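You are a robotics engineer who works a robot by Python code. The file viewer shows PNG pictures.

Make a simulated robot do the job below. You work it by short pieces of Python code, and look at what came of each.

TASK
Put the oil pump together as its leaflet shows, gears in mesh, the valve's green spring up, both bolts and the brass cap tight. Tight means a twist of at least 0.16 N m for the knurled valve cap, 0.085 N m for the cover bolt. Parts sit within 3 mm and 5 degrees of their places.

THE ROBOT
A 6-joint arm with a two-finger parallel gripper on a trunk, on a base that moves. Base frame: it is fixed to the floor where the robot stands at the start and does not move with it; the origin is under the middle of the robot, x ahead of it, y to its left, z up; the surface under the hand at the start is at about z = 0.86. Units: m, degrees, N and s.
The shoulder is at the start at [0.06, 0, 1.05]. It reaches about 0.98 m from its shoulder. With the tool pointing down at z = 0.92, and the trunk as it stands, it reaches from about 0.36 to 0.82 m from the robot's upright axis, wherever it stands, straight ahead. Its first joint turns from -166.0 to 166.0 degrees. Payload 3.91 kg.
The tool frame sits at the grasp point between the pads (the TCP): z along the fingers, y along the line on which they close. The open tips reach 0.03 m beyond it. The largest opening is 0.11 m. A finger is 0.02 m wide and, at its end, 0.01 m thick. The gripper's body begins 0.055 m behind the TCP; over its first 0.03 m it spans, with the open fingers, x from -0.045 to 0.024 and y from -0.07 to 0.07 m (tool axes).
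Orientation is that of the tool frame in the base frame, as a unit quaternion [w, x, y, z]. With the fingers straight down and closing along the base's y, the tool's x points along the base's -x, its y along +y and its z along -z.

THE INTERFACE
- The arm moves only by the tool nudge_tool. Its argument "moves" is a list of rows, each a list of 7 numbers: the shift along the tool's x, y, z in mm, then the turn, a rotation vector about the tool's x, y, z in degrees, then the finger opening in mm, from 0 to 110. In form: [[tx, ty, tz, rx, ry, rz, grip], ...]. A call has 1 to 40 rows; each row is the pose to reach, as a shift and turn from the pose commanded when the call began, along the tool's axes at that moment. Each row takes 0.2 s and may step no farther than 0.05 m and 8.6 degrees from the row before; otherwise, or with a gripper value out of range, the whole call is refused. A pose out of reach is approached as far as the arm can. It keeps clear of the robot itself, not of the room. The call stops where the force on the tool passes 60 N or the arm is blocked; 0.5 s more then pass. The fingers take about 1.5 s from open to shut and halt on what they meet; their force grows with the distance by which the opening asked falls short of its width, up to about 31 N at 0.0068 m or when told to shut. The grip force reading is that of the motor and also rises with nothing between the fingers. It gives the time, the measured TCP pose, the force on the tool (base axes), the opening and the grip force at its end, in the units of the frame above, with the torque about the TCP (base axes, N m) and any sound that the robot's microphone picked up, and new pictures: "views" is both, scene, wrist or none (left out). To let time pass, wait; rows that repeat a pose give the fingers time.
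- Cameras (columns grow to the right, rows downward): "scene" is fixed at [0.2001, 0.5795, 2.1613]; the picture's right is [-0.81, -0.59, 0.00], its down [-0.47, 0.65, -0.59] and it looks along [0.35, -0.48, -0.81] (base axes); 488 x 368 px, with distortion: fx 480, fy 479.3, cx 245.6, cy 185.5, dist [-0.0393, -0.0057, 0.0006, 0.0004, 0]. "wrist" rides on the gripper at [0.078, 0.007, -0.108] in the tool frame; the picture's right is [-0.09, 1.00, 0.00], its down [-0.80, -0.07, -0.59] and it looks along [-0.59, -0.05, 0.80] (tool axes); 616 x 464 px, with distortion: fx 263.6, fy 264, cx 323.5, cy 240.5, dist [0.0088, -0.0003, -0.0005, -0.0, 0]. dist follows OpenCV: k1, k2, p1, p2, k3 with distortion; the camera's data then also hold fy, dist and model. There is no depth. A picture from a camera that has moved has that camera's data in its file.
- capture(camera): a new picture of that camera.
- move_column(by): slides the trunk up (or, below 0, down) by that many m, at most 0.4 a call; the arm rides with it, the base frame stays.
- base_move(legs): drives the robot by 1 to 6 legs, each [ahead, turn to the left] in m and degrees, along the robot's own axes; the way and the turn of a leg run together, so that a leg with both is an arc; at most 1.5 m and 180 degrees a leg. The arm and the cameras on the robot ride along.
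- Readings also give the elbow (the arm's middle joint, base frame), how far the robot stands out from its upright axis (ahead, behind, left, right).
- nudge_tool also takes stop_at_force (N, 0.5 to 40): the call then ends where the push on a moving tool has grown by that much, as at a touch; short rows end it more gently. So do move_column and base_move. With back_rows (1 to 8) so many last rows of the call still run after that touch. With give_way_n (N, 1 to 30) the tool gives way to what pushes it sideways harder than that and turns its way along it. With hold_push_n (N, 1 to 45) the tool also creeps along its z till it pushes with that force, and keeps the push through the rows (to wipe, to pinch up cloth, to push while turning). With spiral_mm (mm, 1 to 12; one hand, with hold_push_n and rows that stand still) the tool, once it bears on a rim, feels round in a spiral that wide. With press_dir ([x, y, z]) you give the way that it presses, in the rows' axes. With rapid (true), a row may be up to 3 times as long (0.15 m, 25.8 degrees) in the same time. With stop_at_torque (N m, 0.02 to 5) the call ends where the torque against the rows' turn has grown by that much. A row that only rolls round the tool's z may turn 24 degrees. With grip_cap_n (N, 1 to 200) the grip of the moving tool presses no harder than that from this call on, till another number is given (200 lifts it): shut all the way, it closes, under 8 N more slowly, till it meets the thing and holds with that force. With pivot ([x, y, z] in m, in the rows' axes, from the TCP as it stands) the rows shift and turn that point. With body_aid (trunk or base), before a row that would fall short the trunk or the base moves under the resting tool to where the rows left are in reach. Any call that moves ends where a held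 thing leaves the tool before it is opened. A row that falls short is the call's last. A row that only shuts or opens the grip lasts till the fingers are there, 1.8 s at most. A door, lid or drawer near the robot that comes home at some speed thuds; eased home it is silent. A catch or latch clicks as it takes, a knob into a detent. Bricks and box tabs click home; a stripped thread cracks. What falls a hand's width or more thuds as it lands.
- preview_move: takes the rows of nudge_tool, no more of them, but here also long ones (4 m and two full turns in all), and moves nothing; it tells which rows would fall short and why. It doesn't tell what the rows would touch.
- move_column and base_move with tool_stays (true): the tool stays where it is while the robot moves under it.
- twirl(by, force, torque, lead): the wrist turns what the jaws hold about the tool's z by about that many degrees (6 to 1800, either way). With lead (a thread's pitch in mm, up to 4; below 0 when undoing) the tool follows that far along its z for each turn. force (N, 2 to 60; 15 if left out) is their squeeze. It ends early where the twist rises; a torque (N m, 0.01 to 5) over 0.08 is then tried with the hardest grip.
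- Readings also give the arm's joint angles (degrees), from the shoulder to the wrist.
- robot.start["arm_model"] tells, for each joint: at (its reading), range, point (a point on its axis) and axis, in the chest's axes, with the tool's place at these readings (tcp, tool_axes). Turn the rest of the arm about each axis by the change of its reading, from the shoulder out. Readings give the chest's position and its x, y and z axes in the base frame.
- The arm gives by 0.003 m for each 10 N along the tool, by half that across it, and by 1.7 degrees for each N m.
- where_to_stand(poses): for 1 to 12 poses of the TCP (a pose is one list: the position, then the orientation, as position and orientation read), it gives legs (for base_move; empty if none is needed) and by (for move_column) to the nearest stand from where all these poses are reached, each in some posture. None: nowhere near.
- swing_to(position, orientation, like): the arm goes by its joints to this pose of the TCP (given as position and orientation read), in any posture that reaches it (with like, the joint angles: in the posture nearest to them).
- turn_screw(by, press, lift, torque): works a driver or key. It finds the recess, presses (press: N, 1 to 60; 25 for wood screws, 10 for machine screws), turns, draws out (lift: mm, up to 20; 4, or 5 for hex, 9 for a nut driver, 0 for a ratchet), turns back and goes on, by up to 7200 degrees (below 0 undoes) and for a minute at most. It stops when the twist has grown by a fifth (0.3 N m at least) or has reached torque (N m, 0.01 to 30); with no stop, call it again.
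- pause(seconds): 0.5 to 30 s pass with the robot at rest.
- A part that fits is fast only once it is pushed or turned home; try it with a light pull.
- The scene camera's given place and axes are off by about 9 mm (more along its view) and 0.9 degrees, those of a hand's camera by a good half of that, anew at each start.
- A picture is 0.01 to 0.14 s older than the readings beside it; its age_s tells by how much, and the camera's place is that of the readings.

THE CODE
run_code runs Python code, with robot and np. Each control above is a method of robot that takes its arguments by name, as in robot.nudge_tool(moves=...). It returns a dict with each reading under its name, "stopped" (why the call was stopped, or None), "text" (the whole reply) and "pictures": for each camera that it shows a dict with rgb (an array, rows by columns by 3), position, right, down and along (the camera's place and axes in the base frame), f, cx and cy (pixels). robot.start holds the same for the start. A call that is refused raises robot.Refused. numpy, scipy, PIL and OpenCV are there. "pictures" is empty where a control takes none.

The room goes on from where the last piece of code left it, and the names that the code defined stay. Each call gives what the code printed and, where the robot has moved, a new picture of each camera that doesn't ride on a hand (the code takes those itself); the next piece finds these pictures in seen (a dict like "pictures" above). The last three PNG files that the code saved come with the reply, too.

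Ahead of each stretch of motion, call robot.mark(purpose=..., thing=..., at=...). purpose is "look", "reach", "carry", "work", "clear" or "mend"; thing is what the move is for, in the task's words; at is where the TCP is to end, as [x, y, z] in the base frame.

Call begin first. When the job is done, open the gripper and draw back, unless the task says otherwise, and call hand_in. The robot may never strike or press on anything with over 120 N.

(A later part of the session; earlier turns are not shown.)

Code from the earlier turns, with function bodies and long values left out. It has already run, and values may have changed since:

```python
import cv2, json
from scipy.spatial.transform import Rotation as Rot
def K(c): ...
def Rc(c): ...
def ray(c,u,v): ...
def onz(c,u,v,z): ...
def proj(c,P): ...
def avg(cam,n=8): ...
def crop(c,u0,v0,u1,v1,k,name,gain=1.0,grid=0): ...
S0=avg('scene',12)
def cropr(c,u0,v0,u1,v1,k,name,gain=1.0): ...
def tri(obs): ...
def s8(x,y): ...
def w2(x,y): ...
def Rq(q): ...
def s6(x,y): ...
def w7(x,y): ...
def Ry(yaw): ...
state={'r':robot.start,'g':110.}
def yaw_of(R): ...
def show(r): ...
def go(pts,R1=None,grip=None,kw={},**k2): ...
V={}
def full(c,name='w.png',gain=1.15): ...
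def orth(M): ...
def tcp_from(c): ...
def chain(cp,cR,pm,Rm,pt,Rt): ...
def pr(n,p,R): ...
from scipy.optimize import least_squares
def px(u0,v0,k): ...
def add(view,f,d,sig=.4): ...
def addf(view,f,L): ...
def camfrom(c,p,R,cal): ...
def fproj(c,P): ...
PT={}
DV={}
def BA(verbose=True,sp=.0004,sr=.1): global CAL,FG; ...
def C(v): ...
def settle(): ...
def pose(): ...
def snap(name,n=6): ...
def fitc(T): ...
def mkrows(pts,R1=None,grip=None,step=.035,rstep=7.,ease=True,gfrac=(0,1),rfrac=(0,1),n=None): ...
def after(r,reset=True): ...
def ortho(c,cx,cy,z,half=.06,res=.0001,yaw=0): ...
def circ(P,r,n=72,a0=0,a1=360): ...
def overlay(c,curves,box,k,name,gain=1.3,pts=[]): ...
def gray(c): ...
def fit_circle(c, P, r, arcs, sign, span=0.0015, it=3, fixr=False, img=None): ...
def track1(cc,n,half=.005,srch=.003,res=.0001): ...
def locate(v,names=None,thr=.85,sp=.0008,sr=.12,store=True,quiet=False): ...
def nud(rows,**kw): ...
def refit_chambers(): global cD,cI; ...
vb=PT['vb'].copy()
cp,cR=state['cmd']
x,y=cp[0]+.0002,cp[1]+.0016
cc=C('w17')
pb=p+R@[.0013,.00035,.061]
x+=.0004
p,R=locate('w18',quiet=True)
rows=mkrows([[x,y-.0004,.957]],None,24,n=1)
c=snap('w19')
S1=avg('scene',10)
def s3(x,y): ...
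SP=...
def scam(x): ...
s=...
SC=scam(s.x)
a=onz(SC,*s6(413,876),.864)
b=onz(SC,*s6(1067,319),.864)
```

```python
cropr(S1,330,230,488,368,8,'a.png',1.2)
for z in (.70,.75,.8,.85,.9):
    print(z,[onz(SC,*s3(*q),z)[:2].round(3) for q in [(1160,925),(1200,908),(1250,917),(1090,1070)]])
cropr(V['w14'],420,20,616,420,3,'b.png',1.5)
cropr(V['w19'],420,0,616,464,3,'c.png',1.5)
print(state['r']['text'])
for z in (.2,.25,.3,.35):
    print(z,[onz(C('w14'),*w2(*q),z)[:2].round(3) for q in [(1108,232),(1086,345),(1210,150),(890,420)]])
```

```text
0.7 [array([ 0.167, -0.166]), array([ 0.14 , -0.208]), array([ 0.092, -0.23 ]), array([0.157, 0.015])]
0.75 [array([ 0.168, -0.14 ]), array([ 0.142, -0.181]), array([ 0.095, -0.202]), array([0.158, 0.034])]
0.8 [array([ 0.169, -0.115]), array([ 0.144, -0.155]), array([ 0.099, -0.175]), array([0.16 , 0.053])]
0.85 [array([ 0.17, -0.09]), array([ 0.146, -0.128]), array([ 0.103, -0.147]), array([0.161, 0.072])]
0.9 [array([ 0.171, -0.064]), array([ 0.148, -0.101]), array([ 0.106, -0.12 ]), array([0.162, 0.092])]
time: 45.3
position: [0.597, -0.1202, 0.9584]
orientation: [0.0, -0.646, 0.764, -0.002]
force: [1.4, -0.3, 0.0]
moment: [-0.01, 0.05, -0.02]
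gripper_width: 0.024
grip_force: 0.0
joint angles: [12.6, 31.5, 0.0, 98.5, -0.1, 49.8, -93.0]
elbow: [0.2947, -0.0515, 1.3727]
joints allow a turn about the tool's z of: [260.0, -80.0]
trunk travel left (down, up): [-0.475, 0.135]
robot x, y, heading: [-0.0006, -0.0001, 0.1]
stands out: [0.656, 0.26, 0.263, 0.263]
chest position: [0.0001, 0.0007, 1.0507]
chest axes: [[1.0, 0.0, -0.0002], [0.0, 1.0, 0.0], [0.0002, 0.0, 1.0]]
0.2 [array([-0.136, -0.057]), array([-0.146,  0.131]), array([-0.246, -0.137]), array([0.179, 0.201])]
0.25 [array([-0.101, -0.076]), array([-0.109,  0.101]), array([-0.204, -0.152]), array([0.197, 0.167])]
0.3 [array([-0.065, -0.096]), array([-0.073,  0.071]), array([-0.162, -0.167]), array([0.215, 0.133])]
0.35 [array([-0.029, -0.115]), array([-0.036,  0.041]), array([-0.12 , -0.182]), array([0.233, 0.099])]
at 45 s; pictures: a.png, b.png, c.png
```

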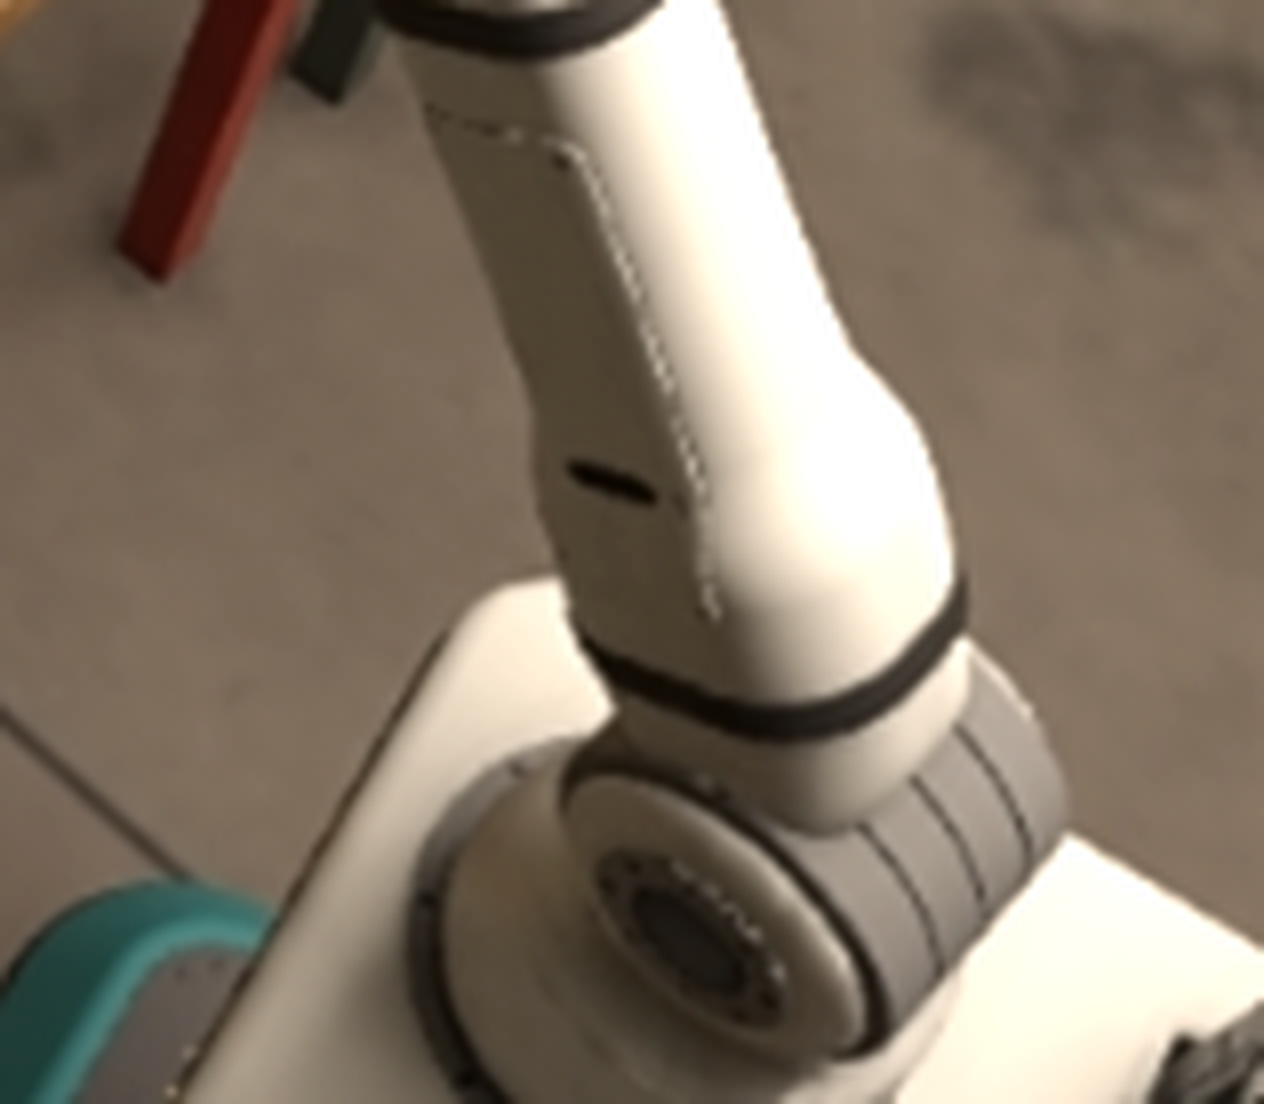

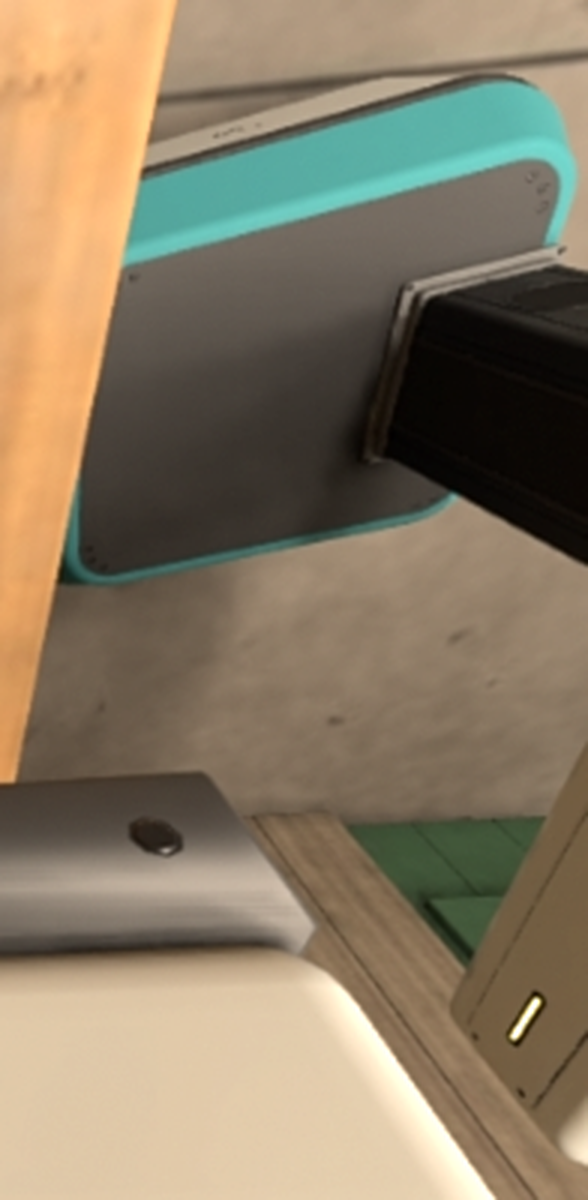

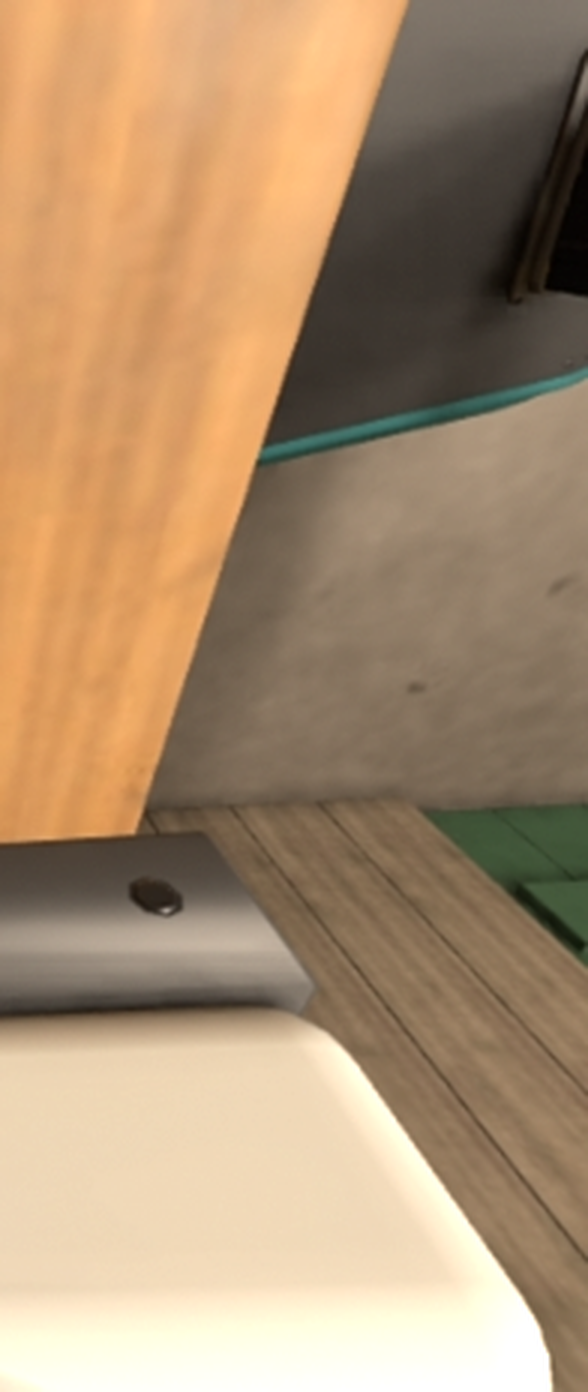

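```python
c=C('w14'); cropr(V['w14'],540,260,616,420,8,'a.png',1.8)
f=px(420,20,3)
for q in [(453,1005),(588,745),(560,1165),(525,1015)]:
    d=ray(c,*f(*q)); print(q,[(c['position']+d*(X-c['position'][0])/d[0]).round(3) for X in (.16,.17)])
am=robot.start['arm_model']
def fk(J,base=(0,0,0),lift=0):
    T=np.eye(4); pts=[]
    B=np.eye(4); B[:3,:3]=Rot.from_euler('z',base[2],degrees=True).as_matrix(); B[:3,3]=[base[0],base[1],1.0507+lift]
    Ts=[]
    for i in range(7):
        a=np.array(am['axis'][i]);p=np.array(am['point'][i])
        pts.append((B@T@np.r_[p,1])[:3])
        if a.any():
            M=np.eye(4);M[:3,:3]=Rot.from_rotvec(a/np.linalg.norm(a)*np.radians(J[i]-am['at'][i])).as_matrix();M[:3,3]=p-M[:3,:3]@p;T=T@M
    return np.array(pts),(B@T@np.r_[am['tcp'],1])[:3],(B@T)[:3,:3]@np.array(am['tool_axes']).T
def ik(P,R,base,lift,J0=None):
    J0=np.array([0,50,0,60,0,70,-80.]) if J0 is None else np.array(J0,float)
    def f(J):
        _,p,r=fk(J,base,lift); return np.r_[(p-P)*10,Rot.from_matrix(r@R.T).as_rotvec(),J[2]]
    s=least_squares(f,J0); return s.x,np.abs(s.fun).max()
nn=np.array([.9853,-.171,0]);tt=np.array([.171,.9853,0])
def clear(J,base,lift):
    pts,p,r=fk(J,base,lift); a,b=pts[4],pts[5]
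    e=b+(a-b)*1.6; S=b+np.linspace(0,1,80)[:,None]*(e-b)
    return np.hypot(S@nn-.780,S[:,2]-1.127).min()
print(fk(state['r']['joint angles'])[1])
for nb,tb in [(.22,.2),(.23,.12),(.235,.15),(.24,.12),(.26,.1),(.28,.08),(.23,.25)]:
    b=nb*nn+tb*tt; base=(b[0],b[1],-9.8)
    J,e=ik(np.array([1.005,.225,.892]),Ry(80),base,.135); J2,e2=ik(np.array([.7525,-.53,.895]),Ry(0),base,.135); J3,e3=ik(np.array([.596,-.122,.955]),Ry(0),base,.135); J4,e4=ik(np.array([1.0,.225,1.19]),Ry(80),base,.135)
    print(nb,tb,b[:2].round(3),'cover',J.round(0),round(e,3),'axis clr %.3f'%clear(J,base,.135),'cap j3 %.0f %.3f'%(J2[3],e2),'tower j3 %.0f'%J3[3],'high j3 %.0f j5 %.0f %.3f'%(J4[3],J4[5],e4))
```

```text
(453, 1005) [array([0.16 , 0.179, 0.801]), array([0.17 , 0.162, 0.81 ])]
(588, 745) [array([ 0.16 , -0.049,  0.799]), array([ 0.17 , -0.059,  0.808])]
(560, 1165) [array([0.16 , 0.197, 0.887]), array([0.17 , 0.179, 0.893])]
(525, 1015) [array([0.16 , 0.129, 0.836]), array([0.17 , 0.113, 0.843])]
[ 0.59635221 -0.12017504  0.95832604]
0.22 0.2 [0.251 0.159] cover [-16.  68.   0.  60.   0.  52. -74.] 0.0 axis clr 0.086 cap j3 11 0.138 tower j3 130 high j3 52 j5 80 0.000
0.23 0.12 [0.247 0.079] cover [-22.  71.   0.  54.   0.  55. -67.] 0.0 axis clr 0.080 cap j3 39 0.000 tower j3 138 high j3 45 j5 83 0.000
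0.235 0.15 [0.257 0.108] cover [-20.  69.   0.  60.   0.  52. -70.] 0.0 axis clr 0.087 cap j3 24 0.000 tower j3 137 high j3 52 j5 80 0.000
0.24 0.12 [0.257 0.077] cover [-23.  70.  -0.  57.   0.  53. -67.] 0.0 axis clr 0.085 cap j3 43 0.000 tower j3 139 high j3 49 j5 81 0.000
0.26 0.1 [0.273 0.054] cover [-25.  68.  -0.  61.  -0.  51. -65.] 0.0 axis clr 0.092 cap j3 56 0.000 tower j3 144 high j3 53 j5 79 0.000
0.28 0.08 [0.29  0.031] cover [-27.  67.  -0.  64.  -0.  49. -63.] 0.0 axis clr 0.098 cap j3 66 0.000 tower j3 148 high j3 57 j5 78 0.000
0.23 0.25 [0.269 0.207] cover [-12.  65.  -0.  67.  -0.  47. -78.] 0.0 axis clr 0.096 cap j3 11 0.248 tower j3 126 high j3 60 j5 76 0.000
at 45 s; pictures: a.png
```

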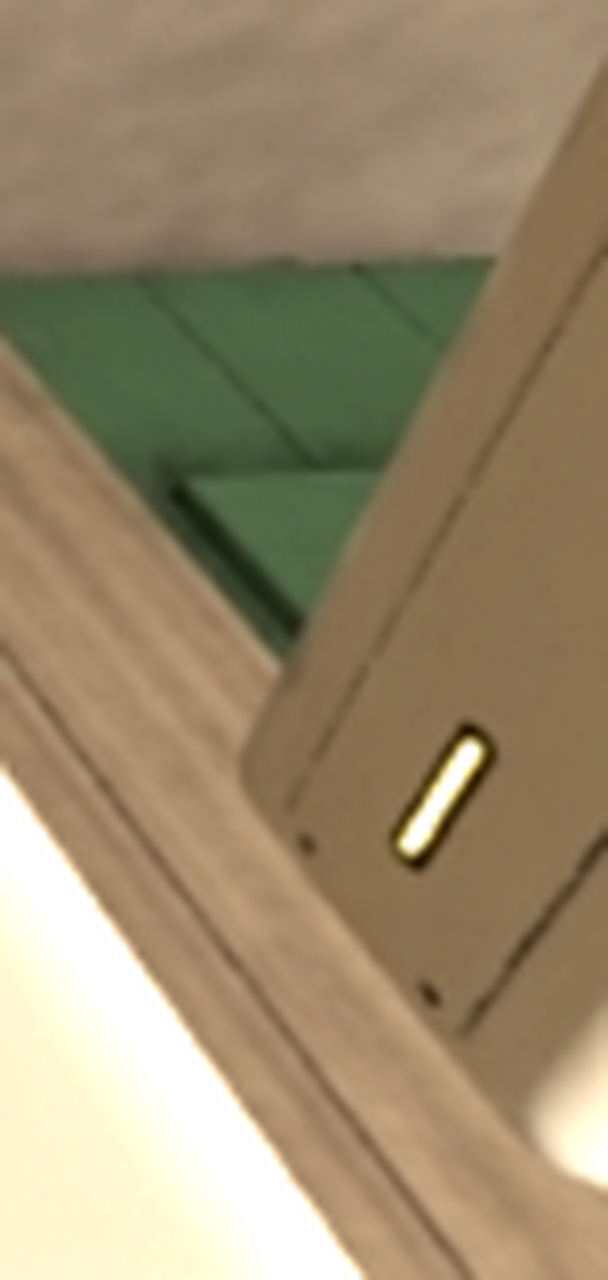

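```python
cp,cR=state['cmd']
robot.mark(purpose='clear',thing='valve with green spring',at=[cp[0],cp[1],1.075])
r=go([[cp[0],cp[1],1.075]],None,60,step=.035,gfrac=(.2,1))
c=snap('w20'); p,R=locate('w20',quiet=True); cropr(c,220,90,380,230,8,'a.png',1.3)
robot.mark(purpose='reach',thing='cover',at=[1.005,.225,.892])
r=robot.move_column(by=.135); after(r)
print(r['trunk travel left (down, up)'],r['chest position'])
```

```text
t 46.7 p [ 0.5968 -0.1194  1.0761] yaw 80.43 z [ 2.8e-03 -2.0e-04 -1.0e+00] F [-0.9, -0.6, 0.0] M [0.03, -0.02, 0.01] w 0.0597 gf 0.0 stop None
   rest [ 0.5967 -0.1212  1.0764] yaw 80.54 [ 0.0029 -0.0036 -1.    ]
   cmd [ 0.5969 -0.1212  1.075 ] err mm [-0.2 -0.   1.4] deg [-0.2  -0.17  0.14] J [12.6, 23.9, 0.0, 90.5, 0.0, 65.3, -93.1]
loc d [0.12 0.34 0.59] [ 0.   -0.05 -0.03]  vs cmd [-0.1   0.33  2.04]
loc [ 0.5968 -0.1208  1.077 ] yaw 80.51 [ 0.0038 -0.0035 -1.    ]
t 49.0 p [ 0.5962 -0.1203  1.2101] yaw 80.43 z [ 0.  0. -1.] F [0.3, -0.2, -0.6] M [-0.01, -0.01, 0.0] w 0.0597 gf 0.0 stop None
   rest [ 0.5973 -0.1222  1.2119] yaw 80.41 [ 0.0026 -0.0033 -1.    ]
[-0.61, 0.0] [0.0005, -0.0002, 1.1847]
at 49 s; pictures: scene, a.png
```

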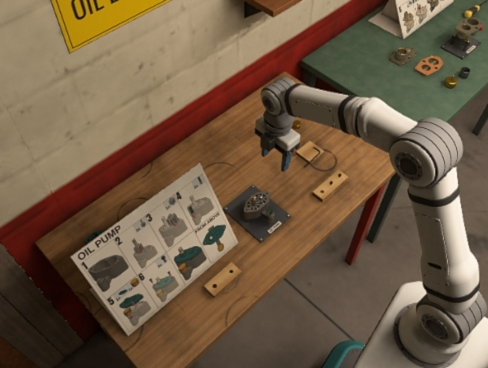

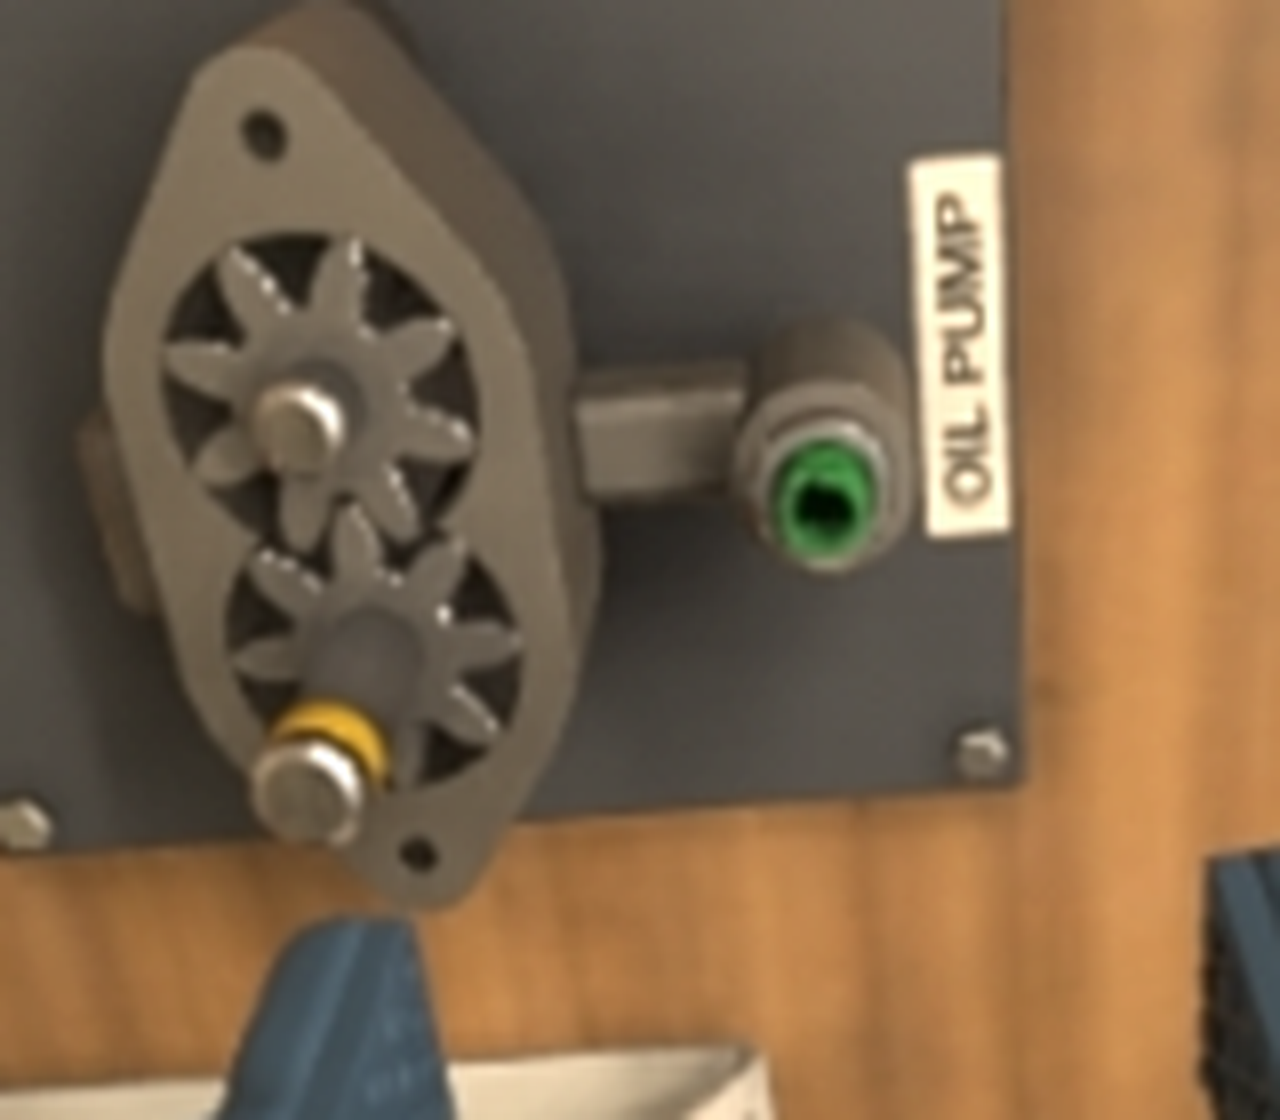

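```python
c=snap('w21'); full(c,'a.png')
r=robot.base_move(legs=[[.273,17.6]]); after(r)
print(r['robot x, y, heading'],r['chest position'],r['chest axes'],r['joint angles'])
c=snap('w22'); full(c)
```

```text
t 51.9 p [0.8703 0.0997 1.2104] yaw 98.60 z [ 0.0013  0.0015 -1.    ] F [1.1, 0.3, 0.2] M [0.03, 0.01, -0.03] w 0.0597 gf 0.1 stop None
   rest [0.8703 0.099  1.2124] yaw 98.51 [ 0.0016 -0.0024 -1.    ]
[0.2665, 0.0312, 17.8] [0.266, 0.0311, 1.1853] [[0.951, 0.3092, 0.0002], [-0.3092, 0.951, 0.0], [-0.0002, -0.0001, 1.0]] [12.7, 24.0, 0.0, 90.5, 0.0, 65.4, -93.1]
at 52 s; pictures: scene, a.png, w.png
```

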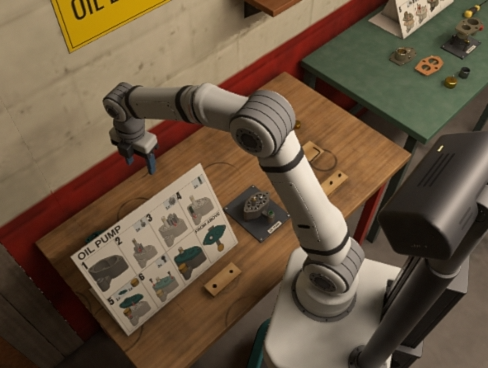

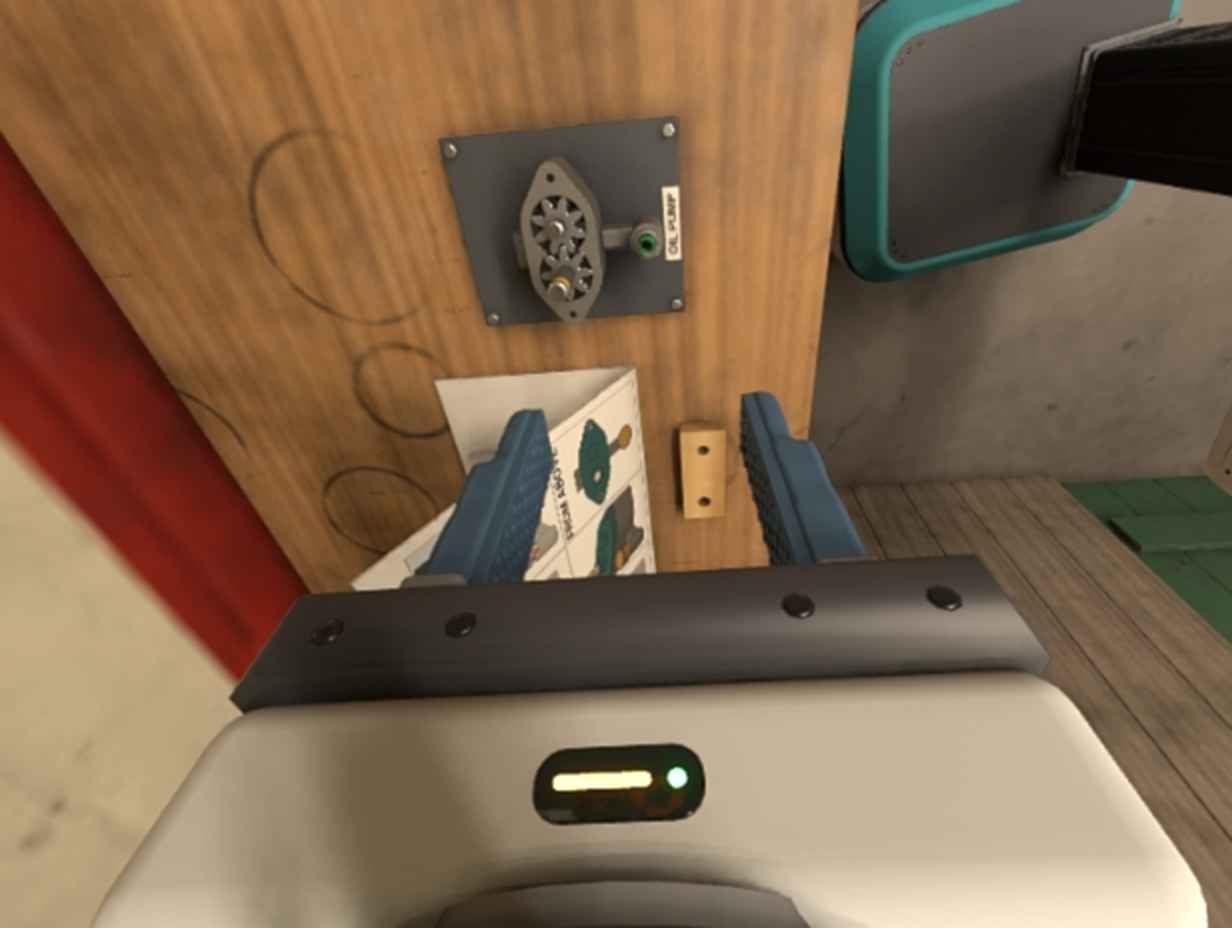

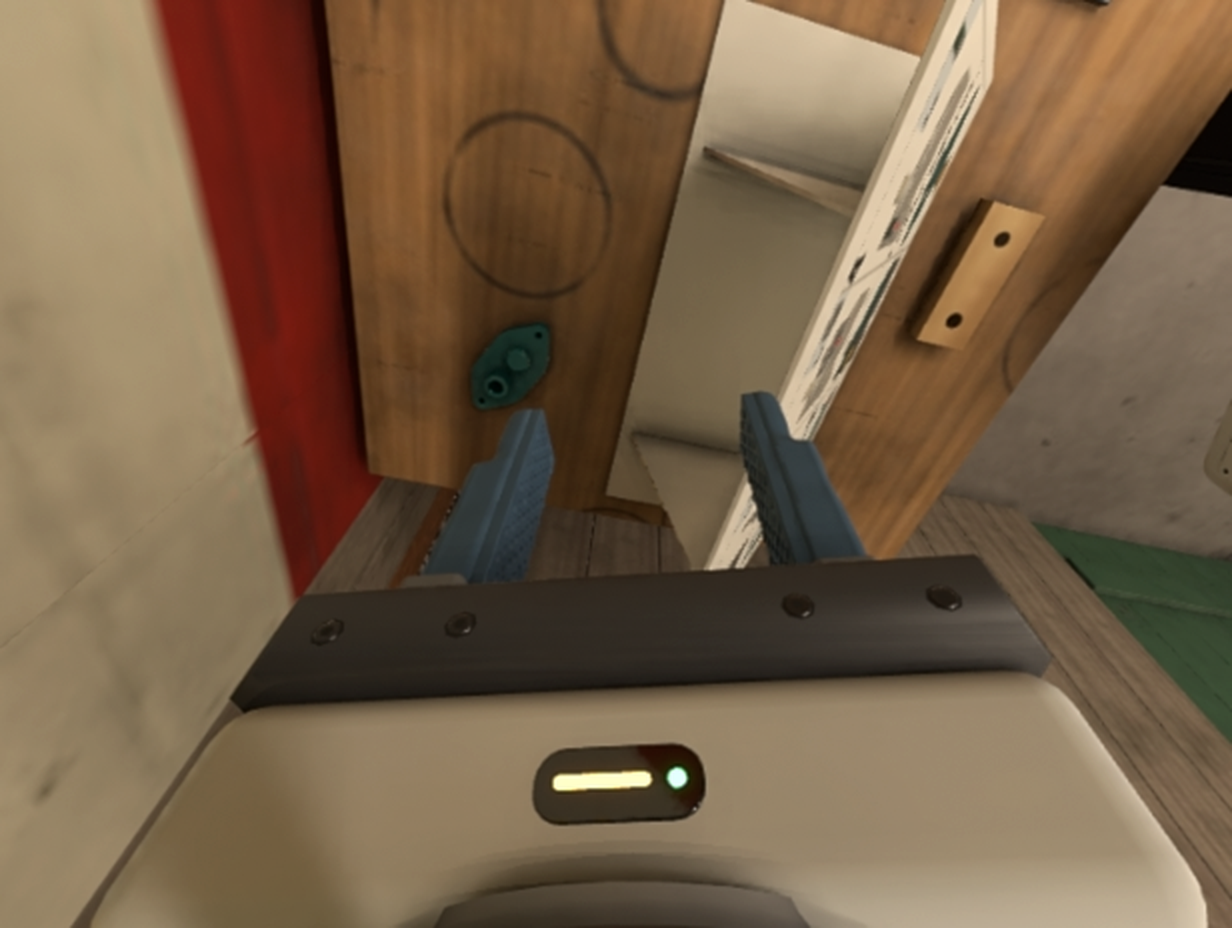

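```python
c=C('w22'); cropr(c,225,150,290,215,16,'a.png',2.0)
hI=onz(c,*w2(538,335),.868); hD=onz(c,*w2(481,400),.868); print(hI,hD,np.linalg.norm(hD-hI),np.degrees(np.arctan2(*(hD-hI)[[1,0]])))
cm=(hI+hD)/2; print(cm,cm@nn,cm@tt)
print('leaflet top R',tri([(C('w21'),*w2(352,586)),(SC,*s3(600,489))]))
for q in [(945,0),(840,255),(705,570)]:
    P=onz(c,*w2(*q),1.127); print('top edge',P.round(3),(P@nn).round(3))
for q in [(330,0),(368,470)]:
    P=onz(c,*w2(*q),.86); print('table back',P.round(3),(P@nn).round(3))
print('block holes',onz(c,*w2(1002,239),.879),onz(c,*w2(954,320),.879),PT['it'],PT['st'])
base=(.2663,.0311,17.9)
for z in (.892,.95,1.0,1.1,1.19):
    J,e=ik(np.array([cm[0],cm[1],z]),Ry(66),base,.135); print(z,J.round(0),round(e,3),clear(J,base,.135))
```

```text
[0.9618367  0.19352171 0.868     ] [1.0208812  0.26236963 0.868     ] 0.09069888873208284 49.38335874929499
[0.99135895 0.22794567 0.868     ] 0.9378072651031358 0.3941172478086382
leaflet top R (array([ 0.78616753, -0.03356993,  1.12612796]), [0.0012, 0.0012])
top edge [ 0.792 -0.012  1.127] 0.783
top edge [0.803 0.056 1.127] 0.781
top edge [0.83  0.217 1.127] 0.781
table back [ 1.086 -0.021  0.86 ] 1.073
table back [1.155 0.36  0.86 ] 1.077
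block holes [0.59098132 0.08838422 0.879     ] [0.60213016 0.15331855 0.879     ] [0.59238035 0.08841946 0.91868542] [0.60388423 0.15344049 0.94869944]
0.892 [  3.  67.  -0.  63.  -0.  50. -51.] 0.0 0.08497138245652223
0.95 [  3.  62.   0.  64.  -0.  54. -51.] 0.0 0.12058641336989818
1.0 [  3.  57.   0.  65.  -0.  58. -51.] 0.0 0.15371951473874107
1.1 [  3.  51.   0.  61.   0.  68. -51.] 0.0 0.22683598937627064
1.19 [  3.  48.  -0.  53.  -0.  79. -51.] 0.0 0.29484513157655107
at 52 s; pictures: a.png
```

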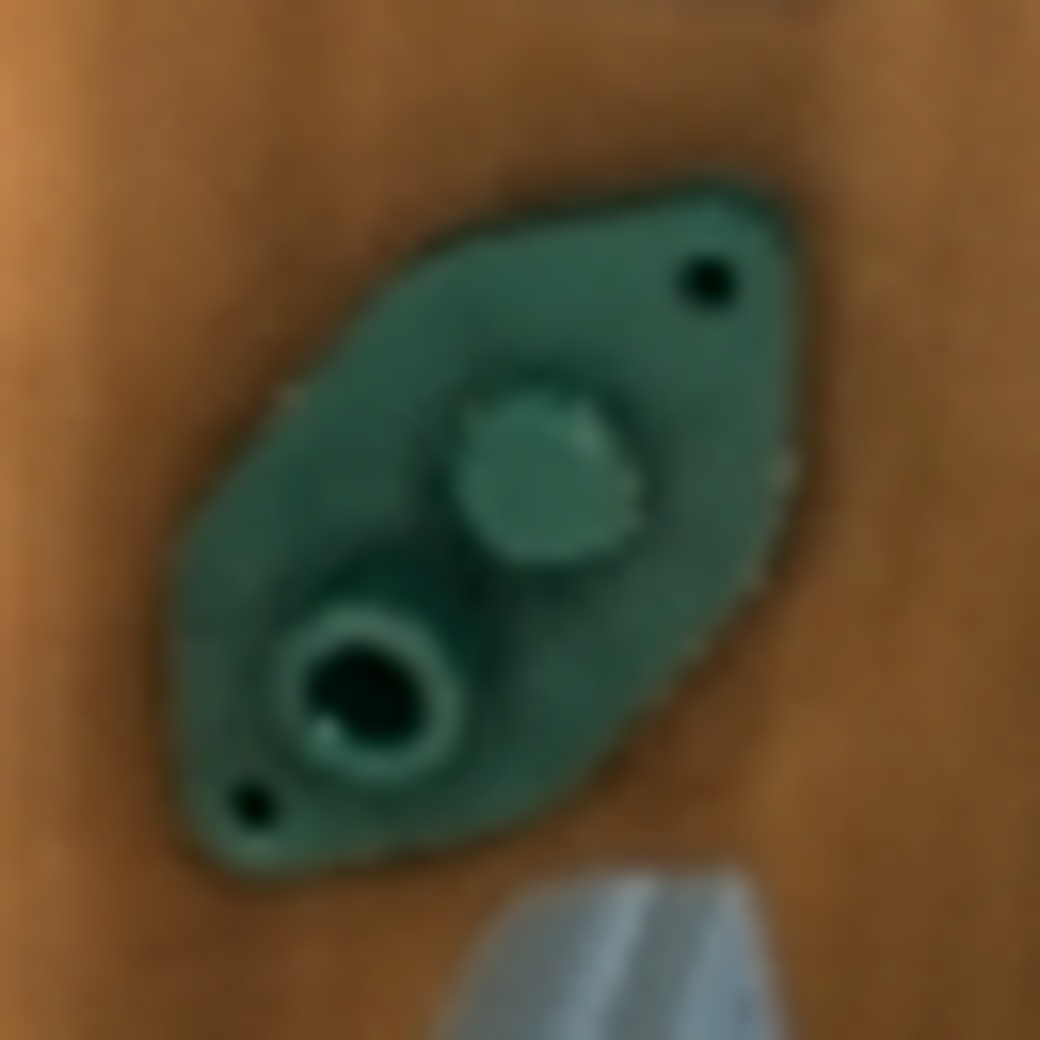

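```python
rows=mkrows([[.955,.19,1.17],[.988,.224,1.06],[cm[0],cm[1],.945]],Ry(49.4),76,step=.035,rfrac=(0,.7))
print(robot.preview_move(moves=rows)['text'])
r=nud(rows)
c=snap('w23'); full(c); cropr(c,240,110,400,260,8,'a.png',2.0)
```

```text
every row is in reach
t 55.2 p [0.9927 0.2288 0.9445] yaw 49.44 z [-0.0017  0.0036 -1.    ] F [0.4, -0.5, 0.9] M [-0.01, 0.02, -0.01] w 0.0749 gf 0.0 stop None
   rest [0.9916 0.2276 0.9452] yaw 49.42 [-0.0011  0.003  -1.    ]
   cmd [0.9914 0.2279 0.945 ] err mm [ 0.3 -0.4  0.2] deg [0.17 0.06 0.02] J [2.9, 62.2, 0.0, 64.0, 0.1, 53.7, -34.5]
at 55 s; pictures: scene, w.png, a.png
```

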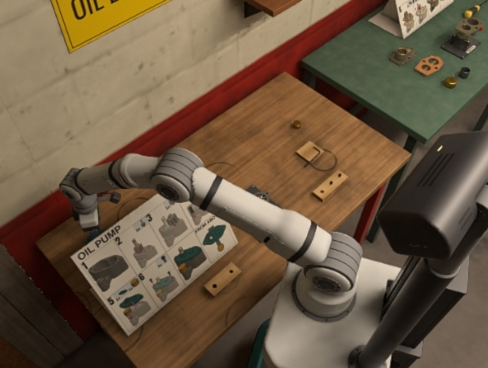

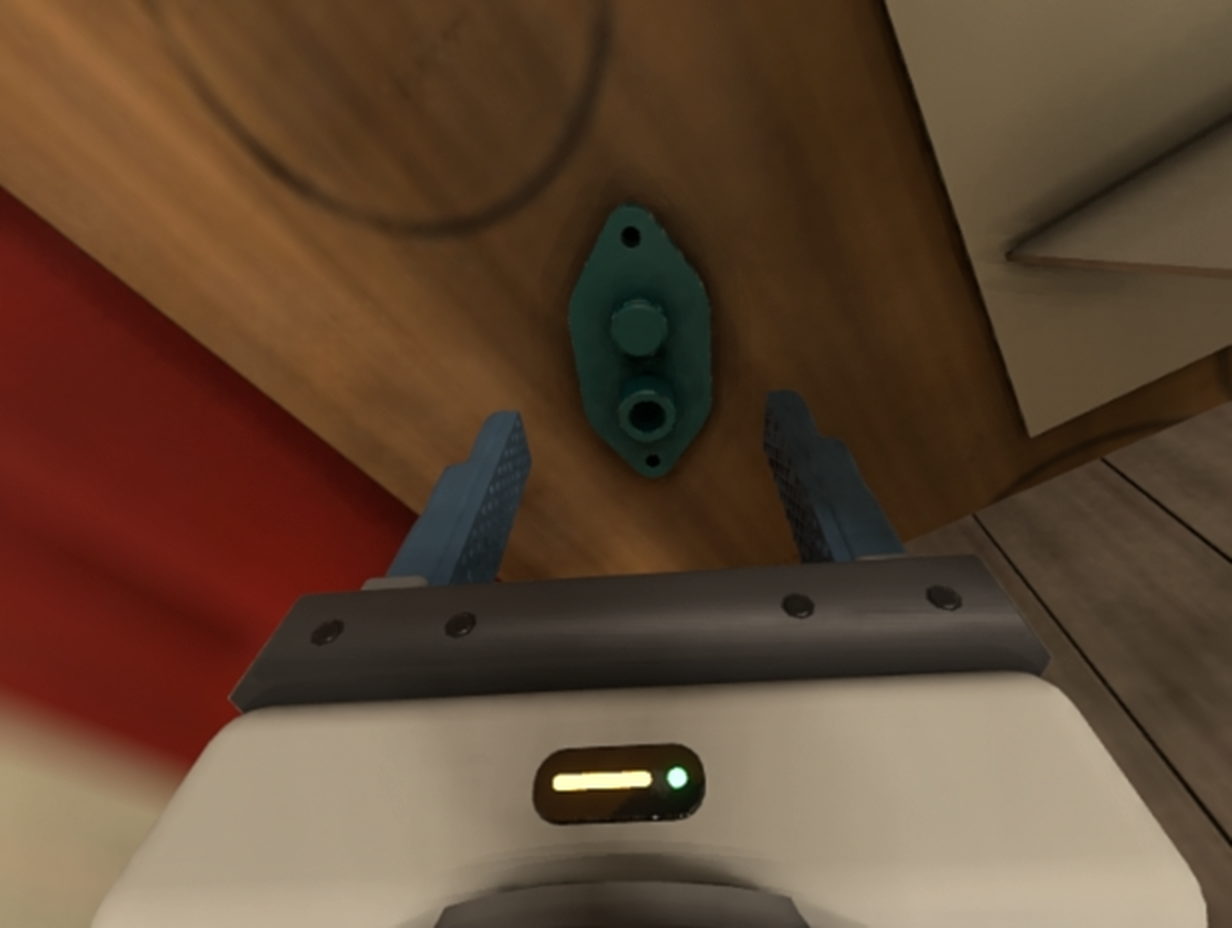

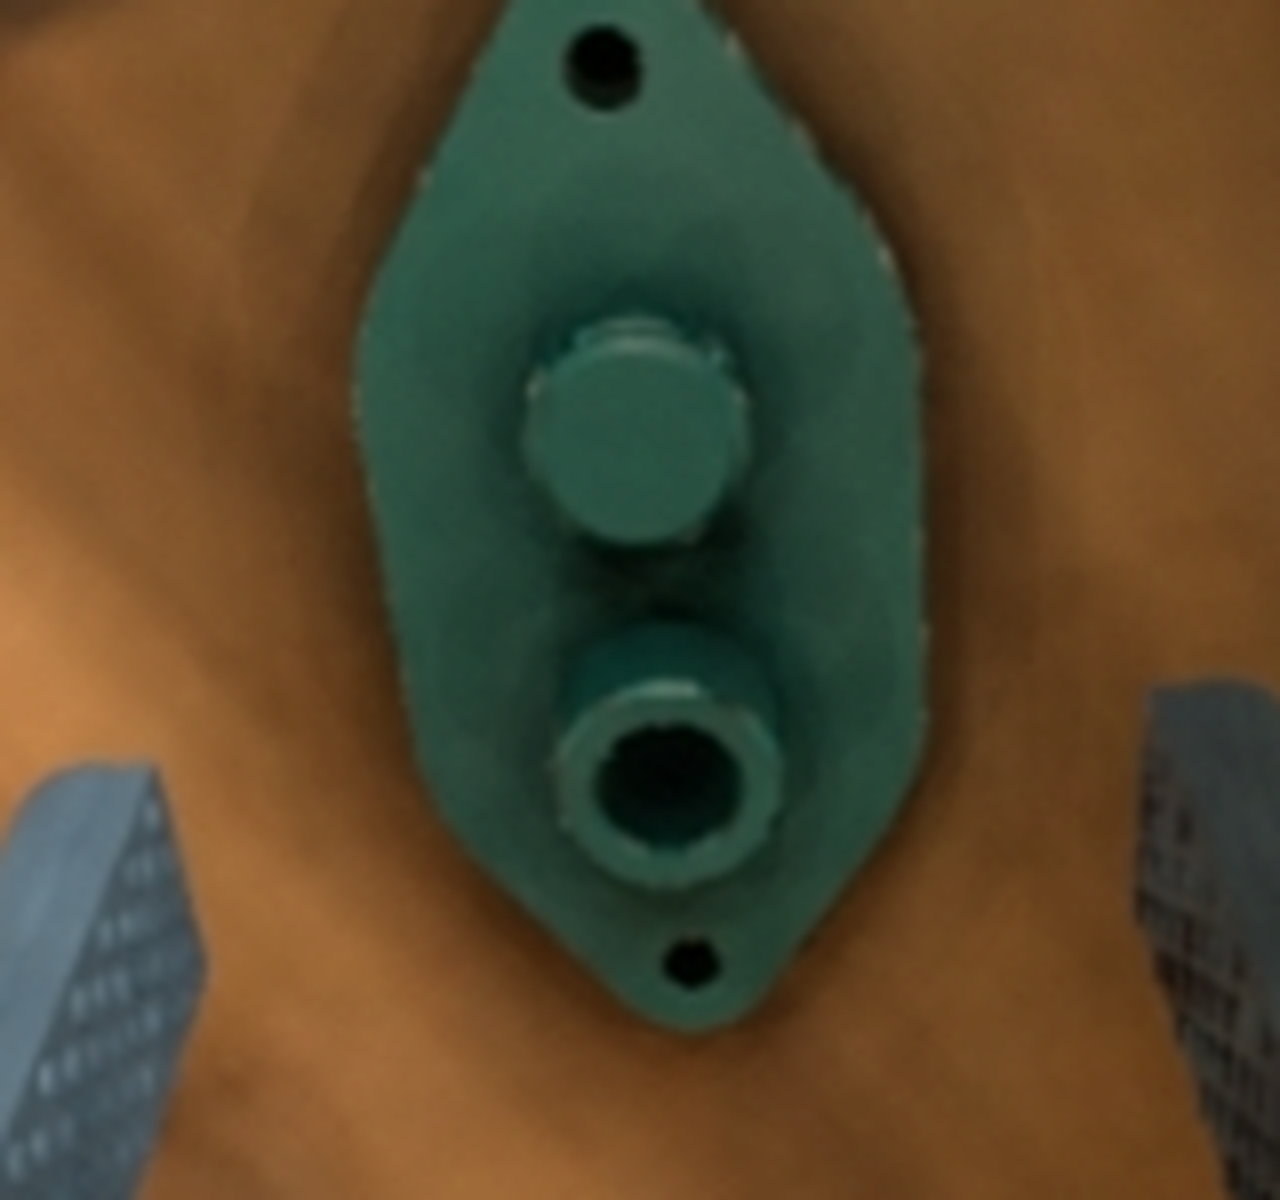

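```python
add('w23',px(240,110,8),dict(cI=(604,68),cD=(692,964),cB=(669,787),cT=(637,446)),.35)
add('w22',px(225,150,16),dict(cI=(708,283),cD=(254,805),cB=(367,694),cT=(545,478)),.35)
add('w22',px(0,0,2),dict(lb=(606,495)),.6); add('w23',px(0,0,2),dict(lb=(1031,437)),.6)
addf('w23',px(240,110,8),[(1,-1,157,763),(-1,-1,208,965),(1,1,1148,688),(-1,1,1133,905)])
locate('w21',quiet=True)
BA(False,sp=.0008,sr=.12)
for n in ('cI','cD','cB','cT','lb','hL','hR','vb','l1','l3'): print(n,PT[n].round(4))
print(np.linalg.norm(PT['cI']-PT['cD']),np.linalg.norm(PT['hL']-PT['hR']),np.degrees(np.arctan2(*(PT['cD']-PT['cI'])[[1,0]])))
print(V['w23']['p']+DV['w23'][:3])
c=C('w23'); zc=(PT['cI'][2]+PT['cD'][2])/2; f=px(240,110,8)
a=onz(c,*f(378,560),zc); b=onz(c,*f(924,520),zc); print('width',np.linalg.norm(a-b))
print(fit_circle(c,PT['cB'],.0066,[(0,360)],1),fit_circle(c,PT['cI'],.003,[(0,360)],1,span=.001))
cropr(V['w23'],280,90,360,140,14,'a.png',2.6)
# table height from the ring stain, seen in two views
def plane_z(va,vb_,cx,cy,half,zs):
    g=lambda a: cv2.GaussianBlur(cv2.cvtColor(a,cv2.COLOR_RGB2GRAY).astype(np.float32),(0,0),2)
    hp=lambda a: a/cv2.GaussianBlur(a,(0,0),20)
    return [(round(z,4),round(float(np.corrcoef(hp(g(ortho(C(va),cx,cy,z,half,.0003))).ravel(),hp(g(ortho(C(vb_),cx,cy,z,half,.0003))).ravel())[0,1]),3)) for z in zs]
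P=onz(c,*w2(400,200),.861); print(P); print(plane_z('w22','w23',P[0],P[1],.025,np.arange(.853,.871,.002)))
P=onz(C('w11'),*w2(200,260),.861); print(P); print(plane_z('w11','w21',P[0],P[1],.04,np.arange(.853,.871,.002)))
```

```text
loc d [-0.6   0.33 -0.31] [0.04 0.03 0.07]  vs cmd [-394.66 -349.81  266.54]
loc [ 0.5967 -0.1219  1.2115] yaw 80.48 [ 0.0021 -0.0026 -1.    ]
cal mm [ 8.09  1.59 -7.3 ] +- [0.38 0.24 1.1 ] deg [ 0.    0.18 -0.28] +- [0.07 0.08 0.08] fg [ 9.55  0.92 30.26] cost 78.65020626240172 637
big [('w18', 'l3', [0.6, 1.9]), ('w2', 'f1-1', [1.1, -0.6]), ('w2', 'f-1-1', [0.8, -1.0])]
cI [0.9609 0.1918 0.8709]
cD [1.0201 0.2612 0.8691]
cB [1.0011 0.239  0.8817]
cT [0.9815 0.2156 0.8725]
lb [0.8984 0.3732 0.8631]
hL [ 0.6632 -0.0884  0.9276]
hR [ 0.6482 -0.1772  0.9275]
vb [ 0.5964 -0.1225  0.926 ]
l1 [ 0.5668 -0.1439  0.8676]
l3 [ 0.5876 -0.0942  0.868 ]
0.09129330982767887 0.09004917274182418 49.55770728507696
[0.99162283 0.22780554 0.94530513]
width 0.05216488752828359
(array([1.0010827 , 0.23896458, 0.88169627]), np.float64(0.006945347155111329), 0.201) (array([0.9609934 , 0.19183018, 0.87089017]), np.float64(0.0032410899190185795), 0.097)
[1.00871619 0.13024718 0.861     ]
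[(np.float64(0.853), 0.752), (np.float64(0.855), 0.844), (np.float64(0.857), 0.918), (np.float64(0.859), 0.967), (np.float64(0.861), 0.982), (np.float64(0.863), 0.963), (np.float64(0.865), 0.911), (np.float64(0.867), 0.829), (np.float64(0.869), 0.722), (np.float64(0.871), 0.598)]
[ 0.86426081 -0.21986868  0.861     ]
[(np.float64(0.853), 0.961), (np.float64(0.855), 0.978), (np.float64(0.857), 0.989), (np.float64(0.859), 0.991), (np.float64(0.861), 0.981), (np.float64(0.863), 0.958), (np.float64(0.865), 0.914), (np.float64(0.867), 0.853), (np.float64(0.869), 0.79), (np.float64(0.871), 0.72)]
at 55 s; pictures: a.png
```

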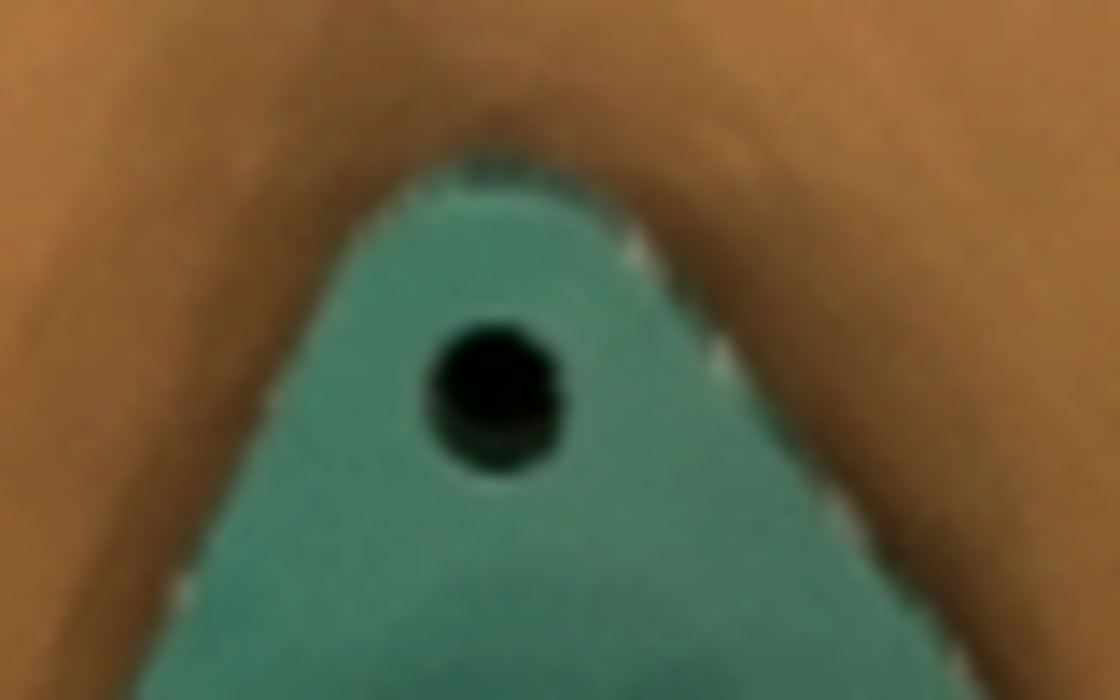

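```python
rows=mkrows([[.9906,.2268,.8927]],Ry(49.55),62,step=.013)
rows.append(rows[-1][:6]+[0.])
r=nud(rows)
c=snap('w24'); cropr(c,240,110,400,290,7,'a.png',2.0)
```

```text
t 57.7 p [0.9889 0.2303 0.8996] yaw 49.54 z [ 0.0031  0.0124 -0.9999] F [-3.6, 2.8, 15.3] M [0.22, 0.07, 0.04] w 0.0 gf 24.1 stop None
   rest [0.99   0.2286 0.9004] yaw 49.56 [ 0.0021  0.0105 -0.9999]
   cmd [0.9906 0.2268 0.8927] err mm [-0.6  1.8  7.7] deg [ 0.6  -0.12  0.02] J [3.0, 66.5, 0.0, 63.1, 0.8, 50.2, -35.1]
at 58 s; pictures: scene, a.png
```

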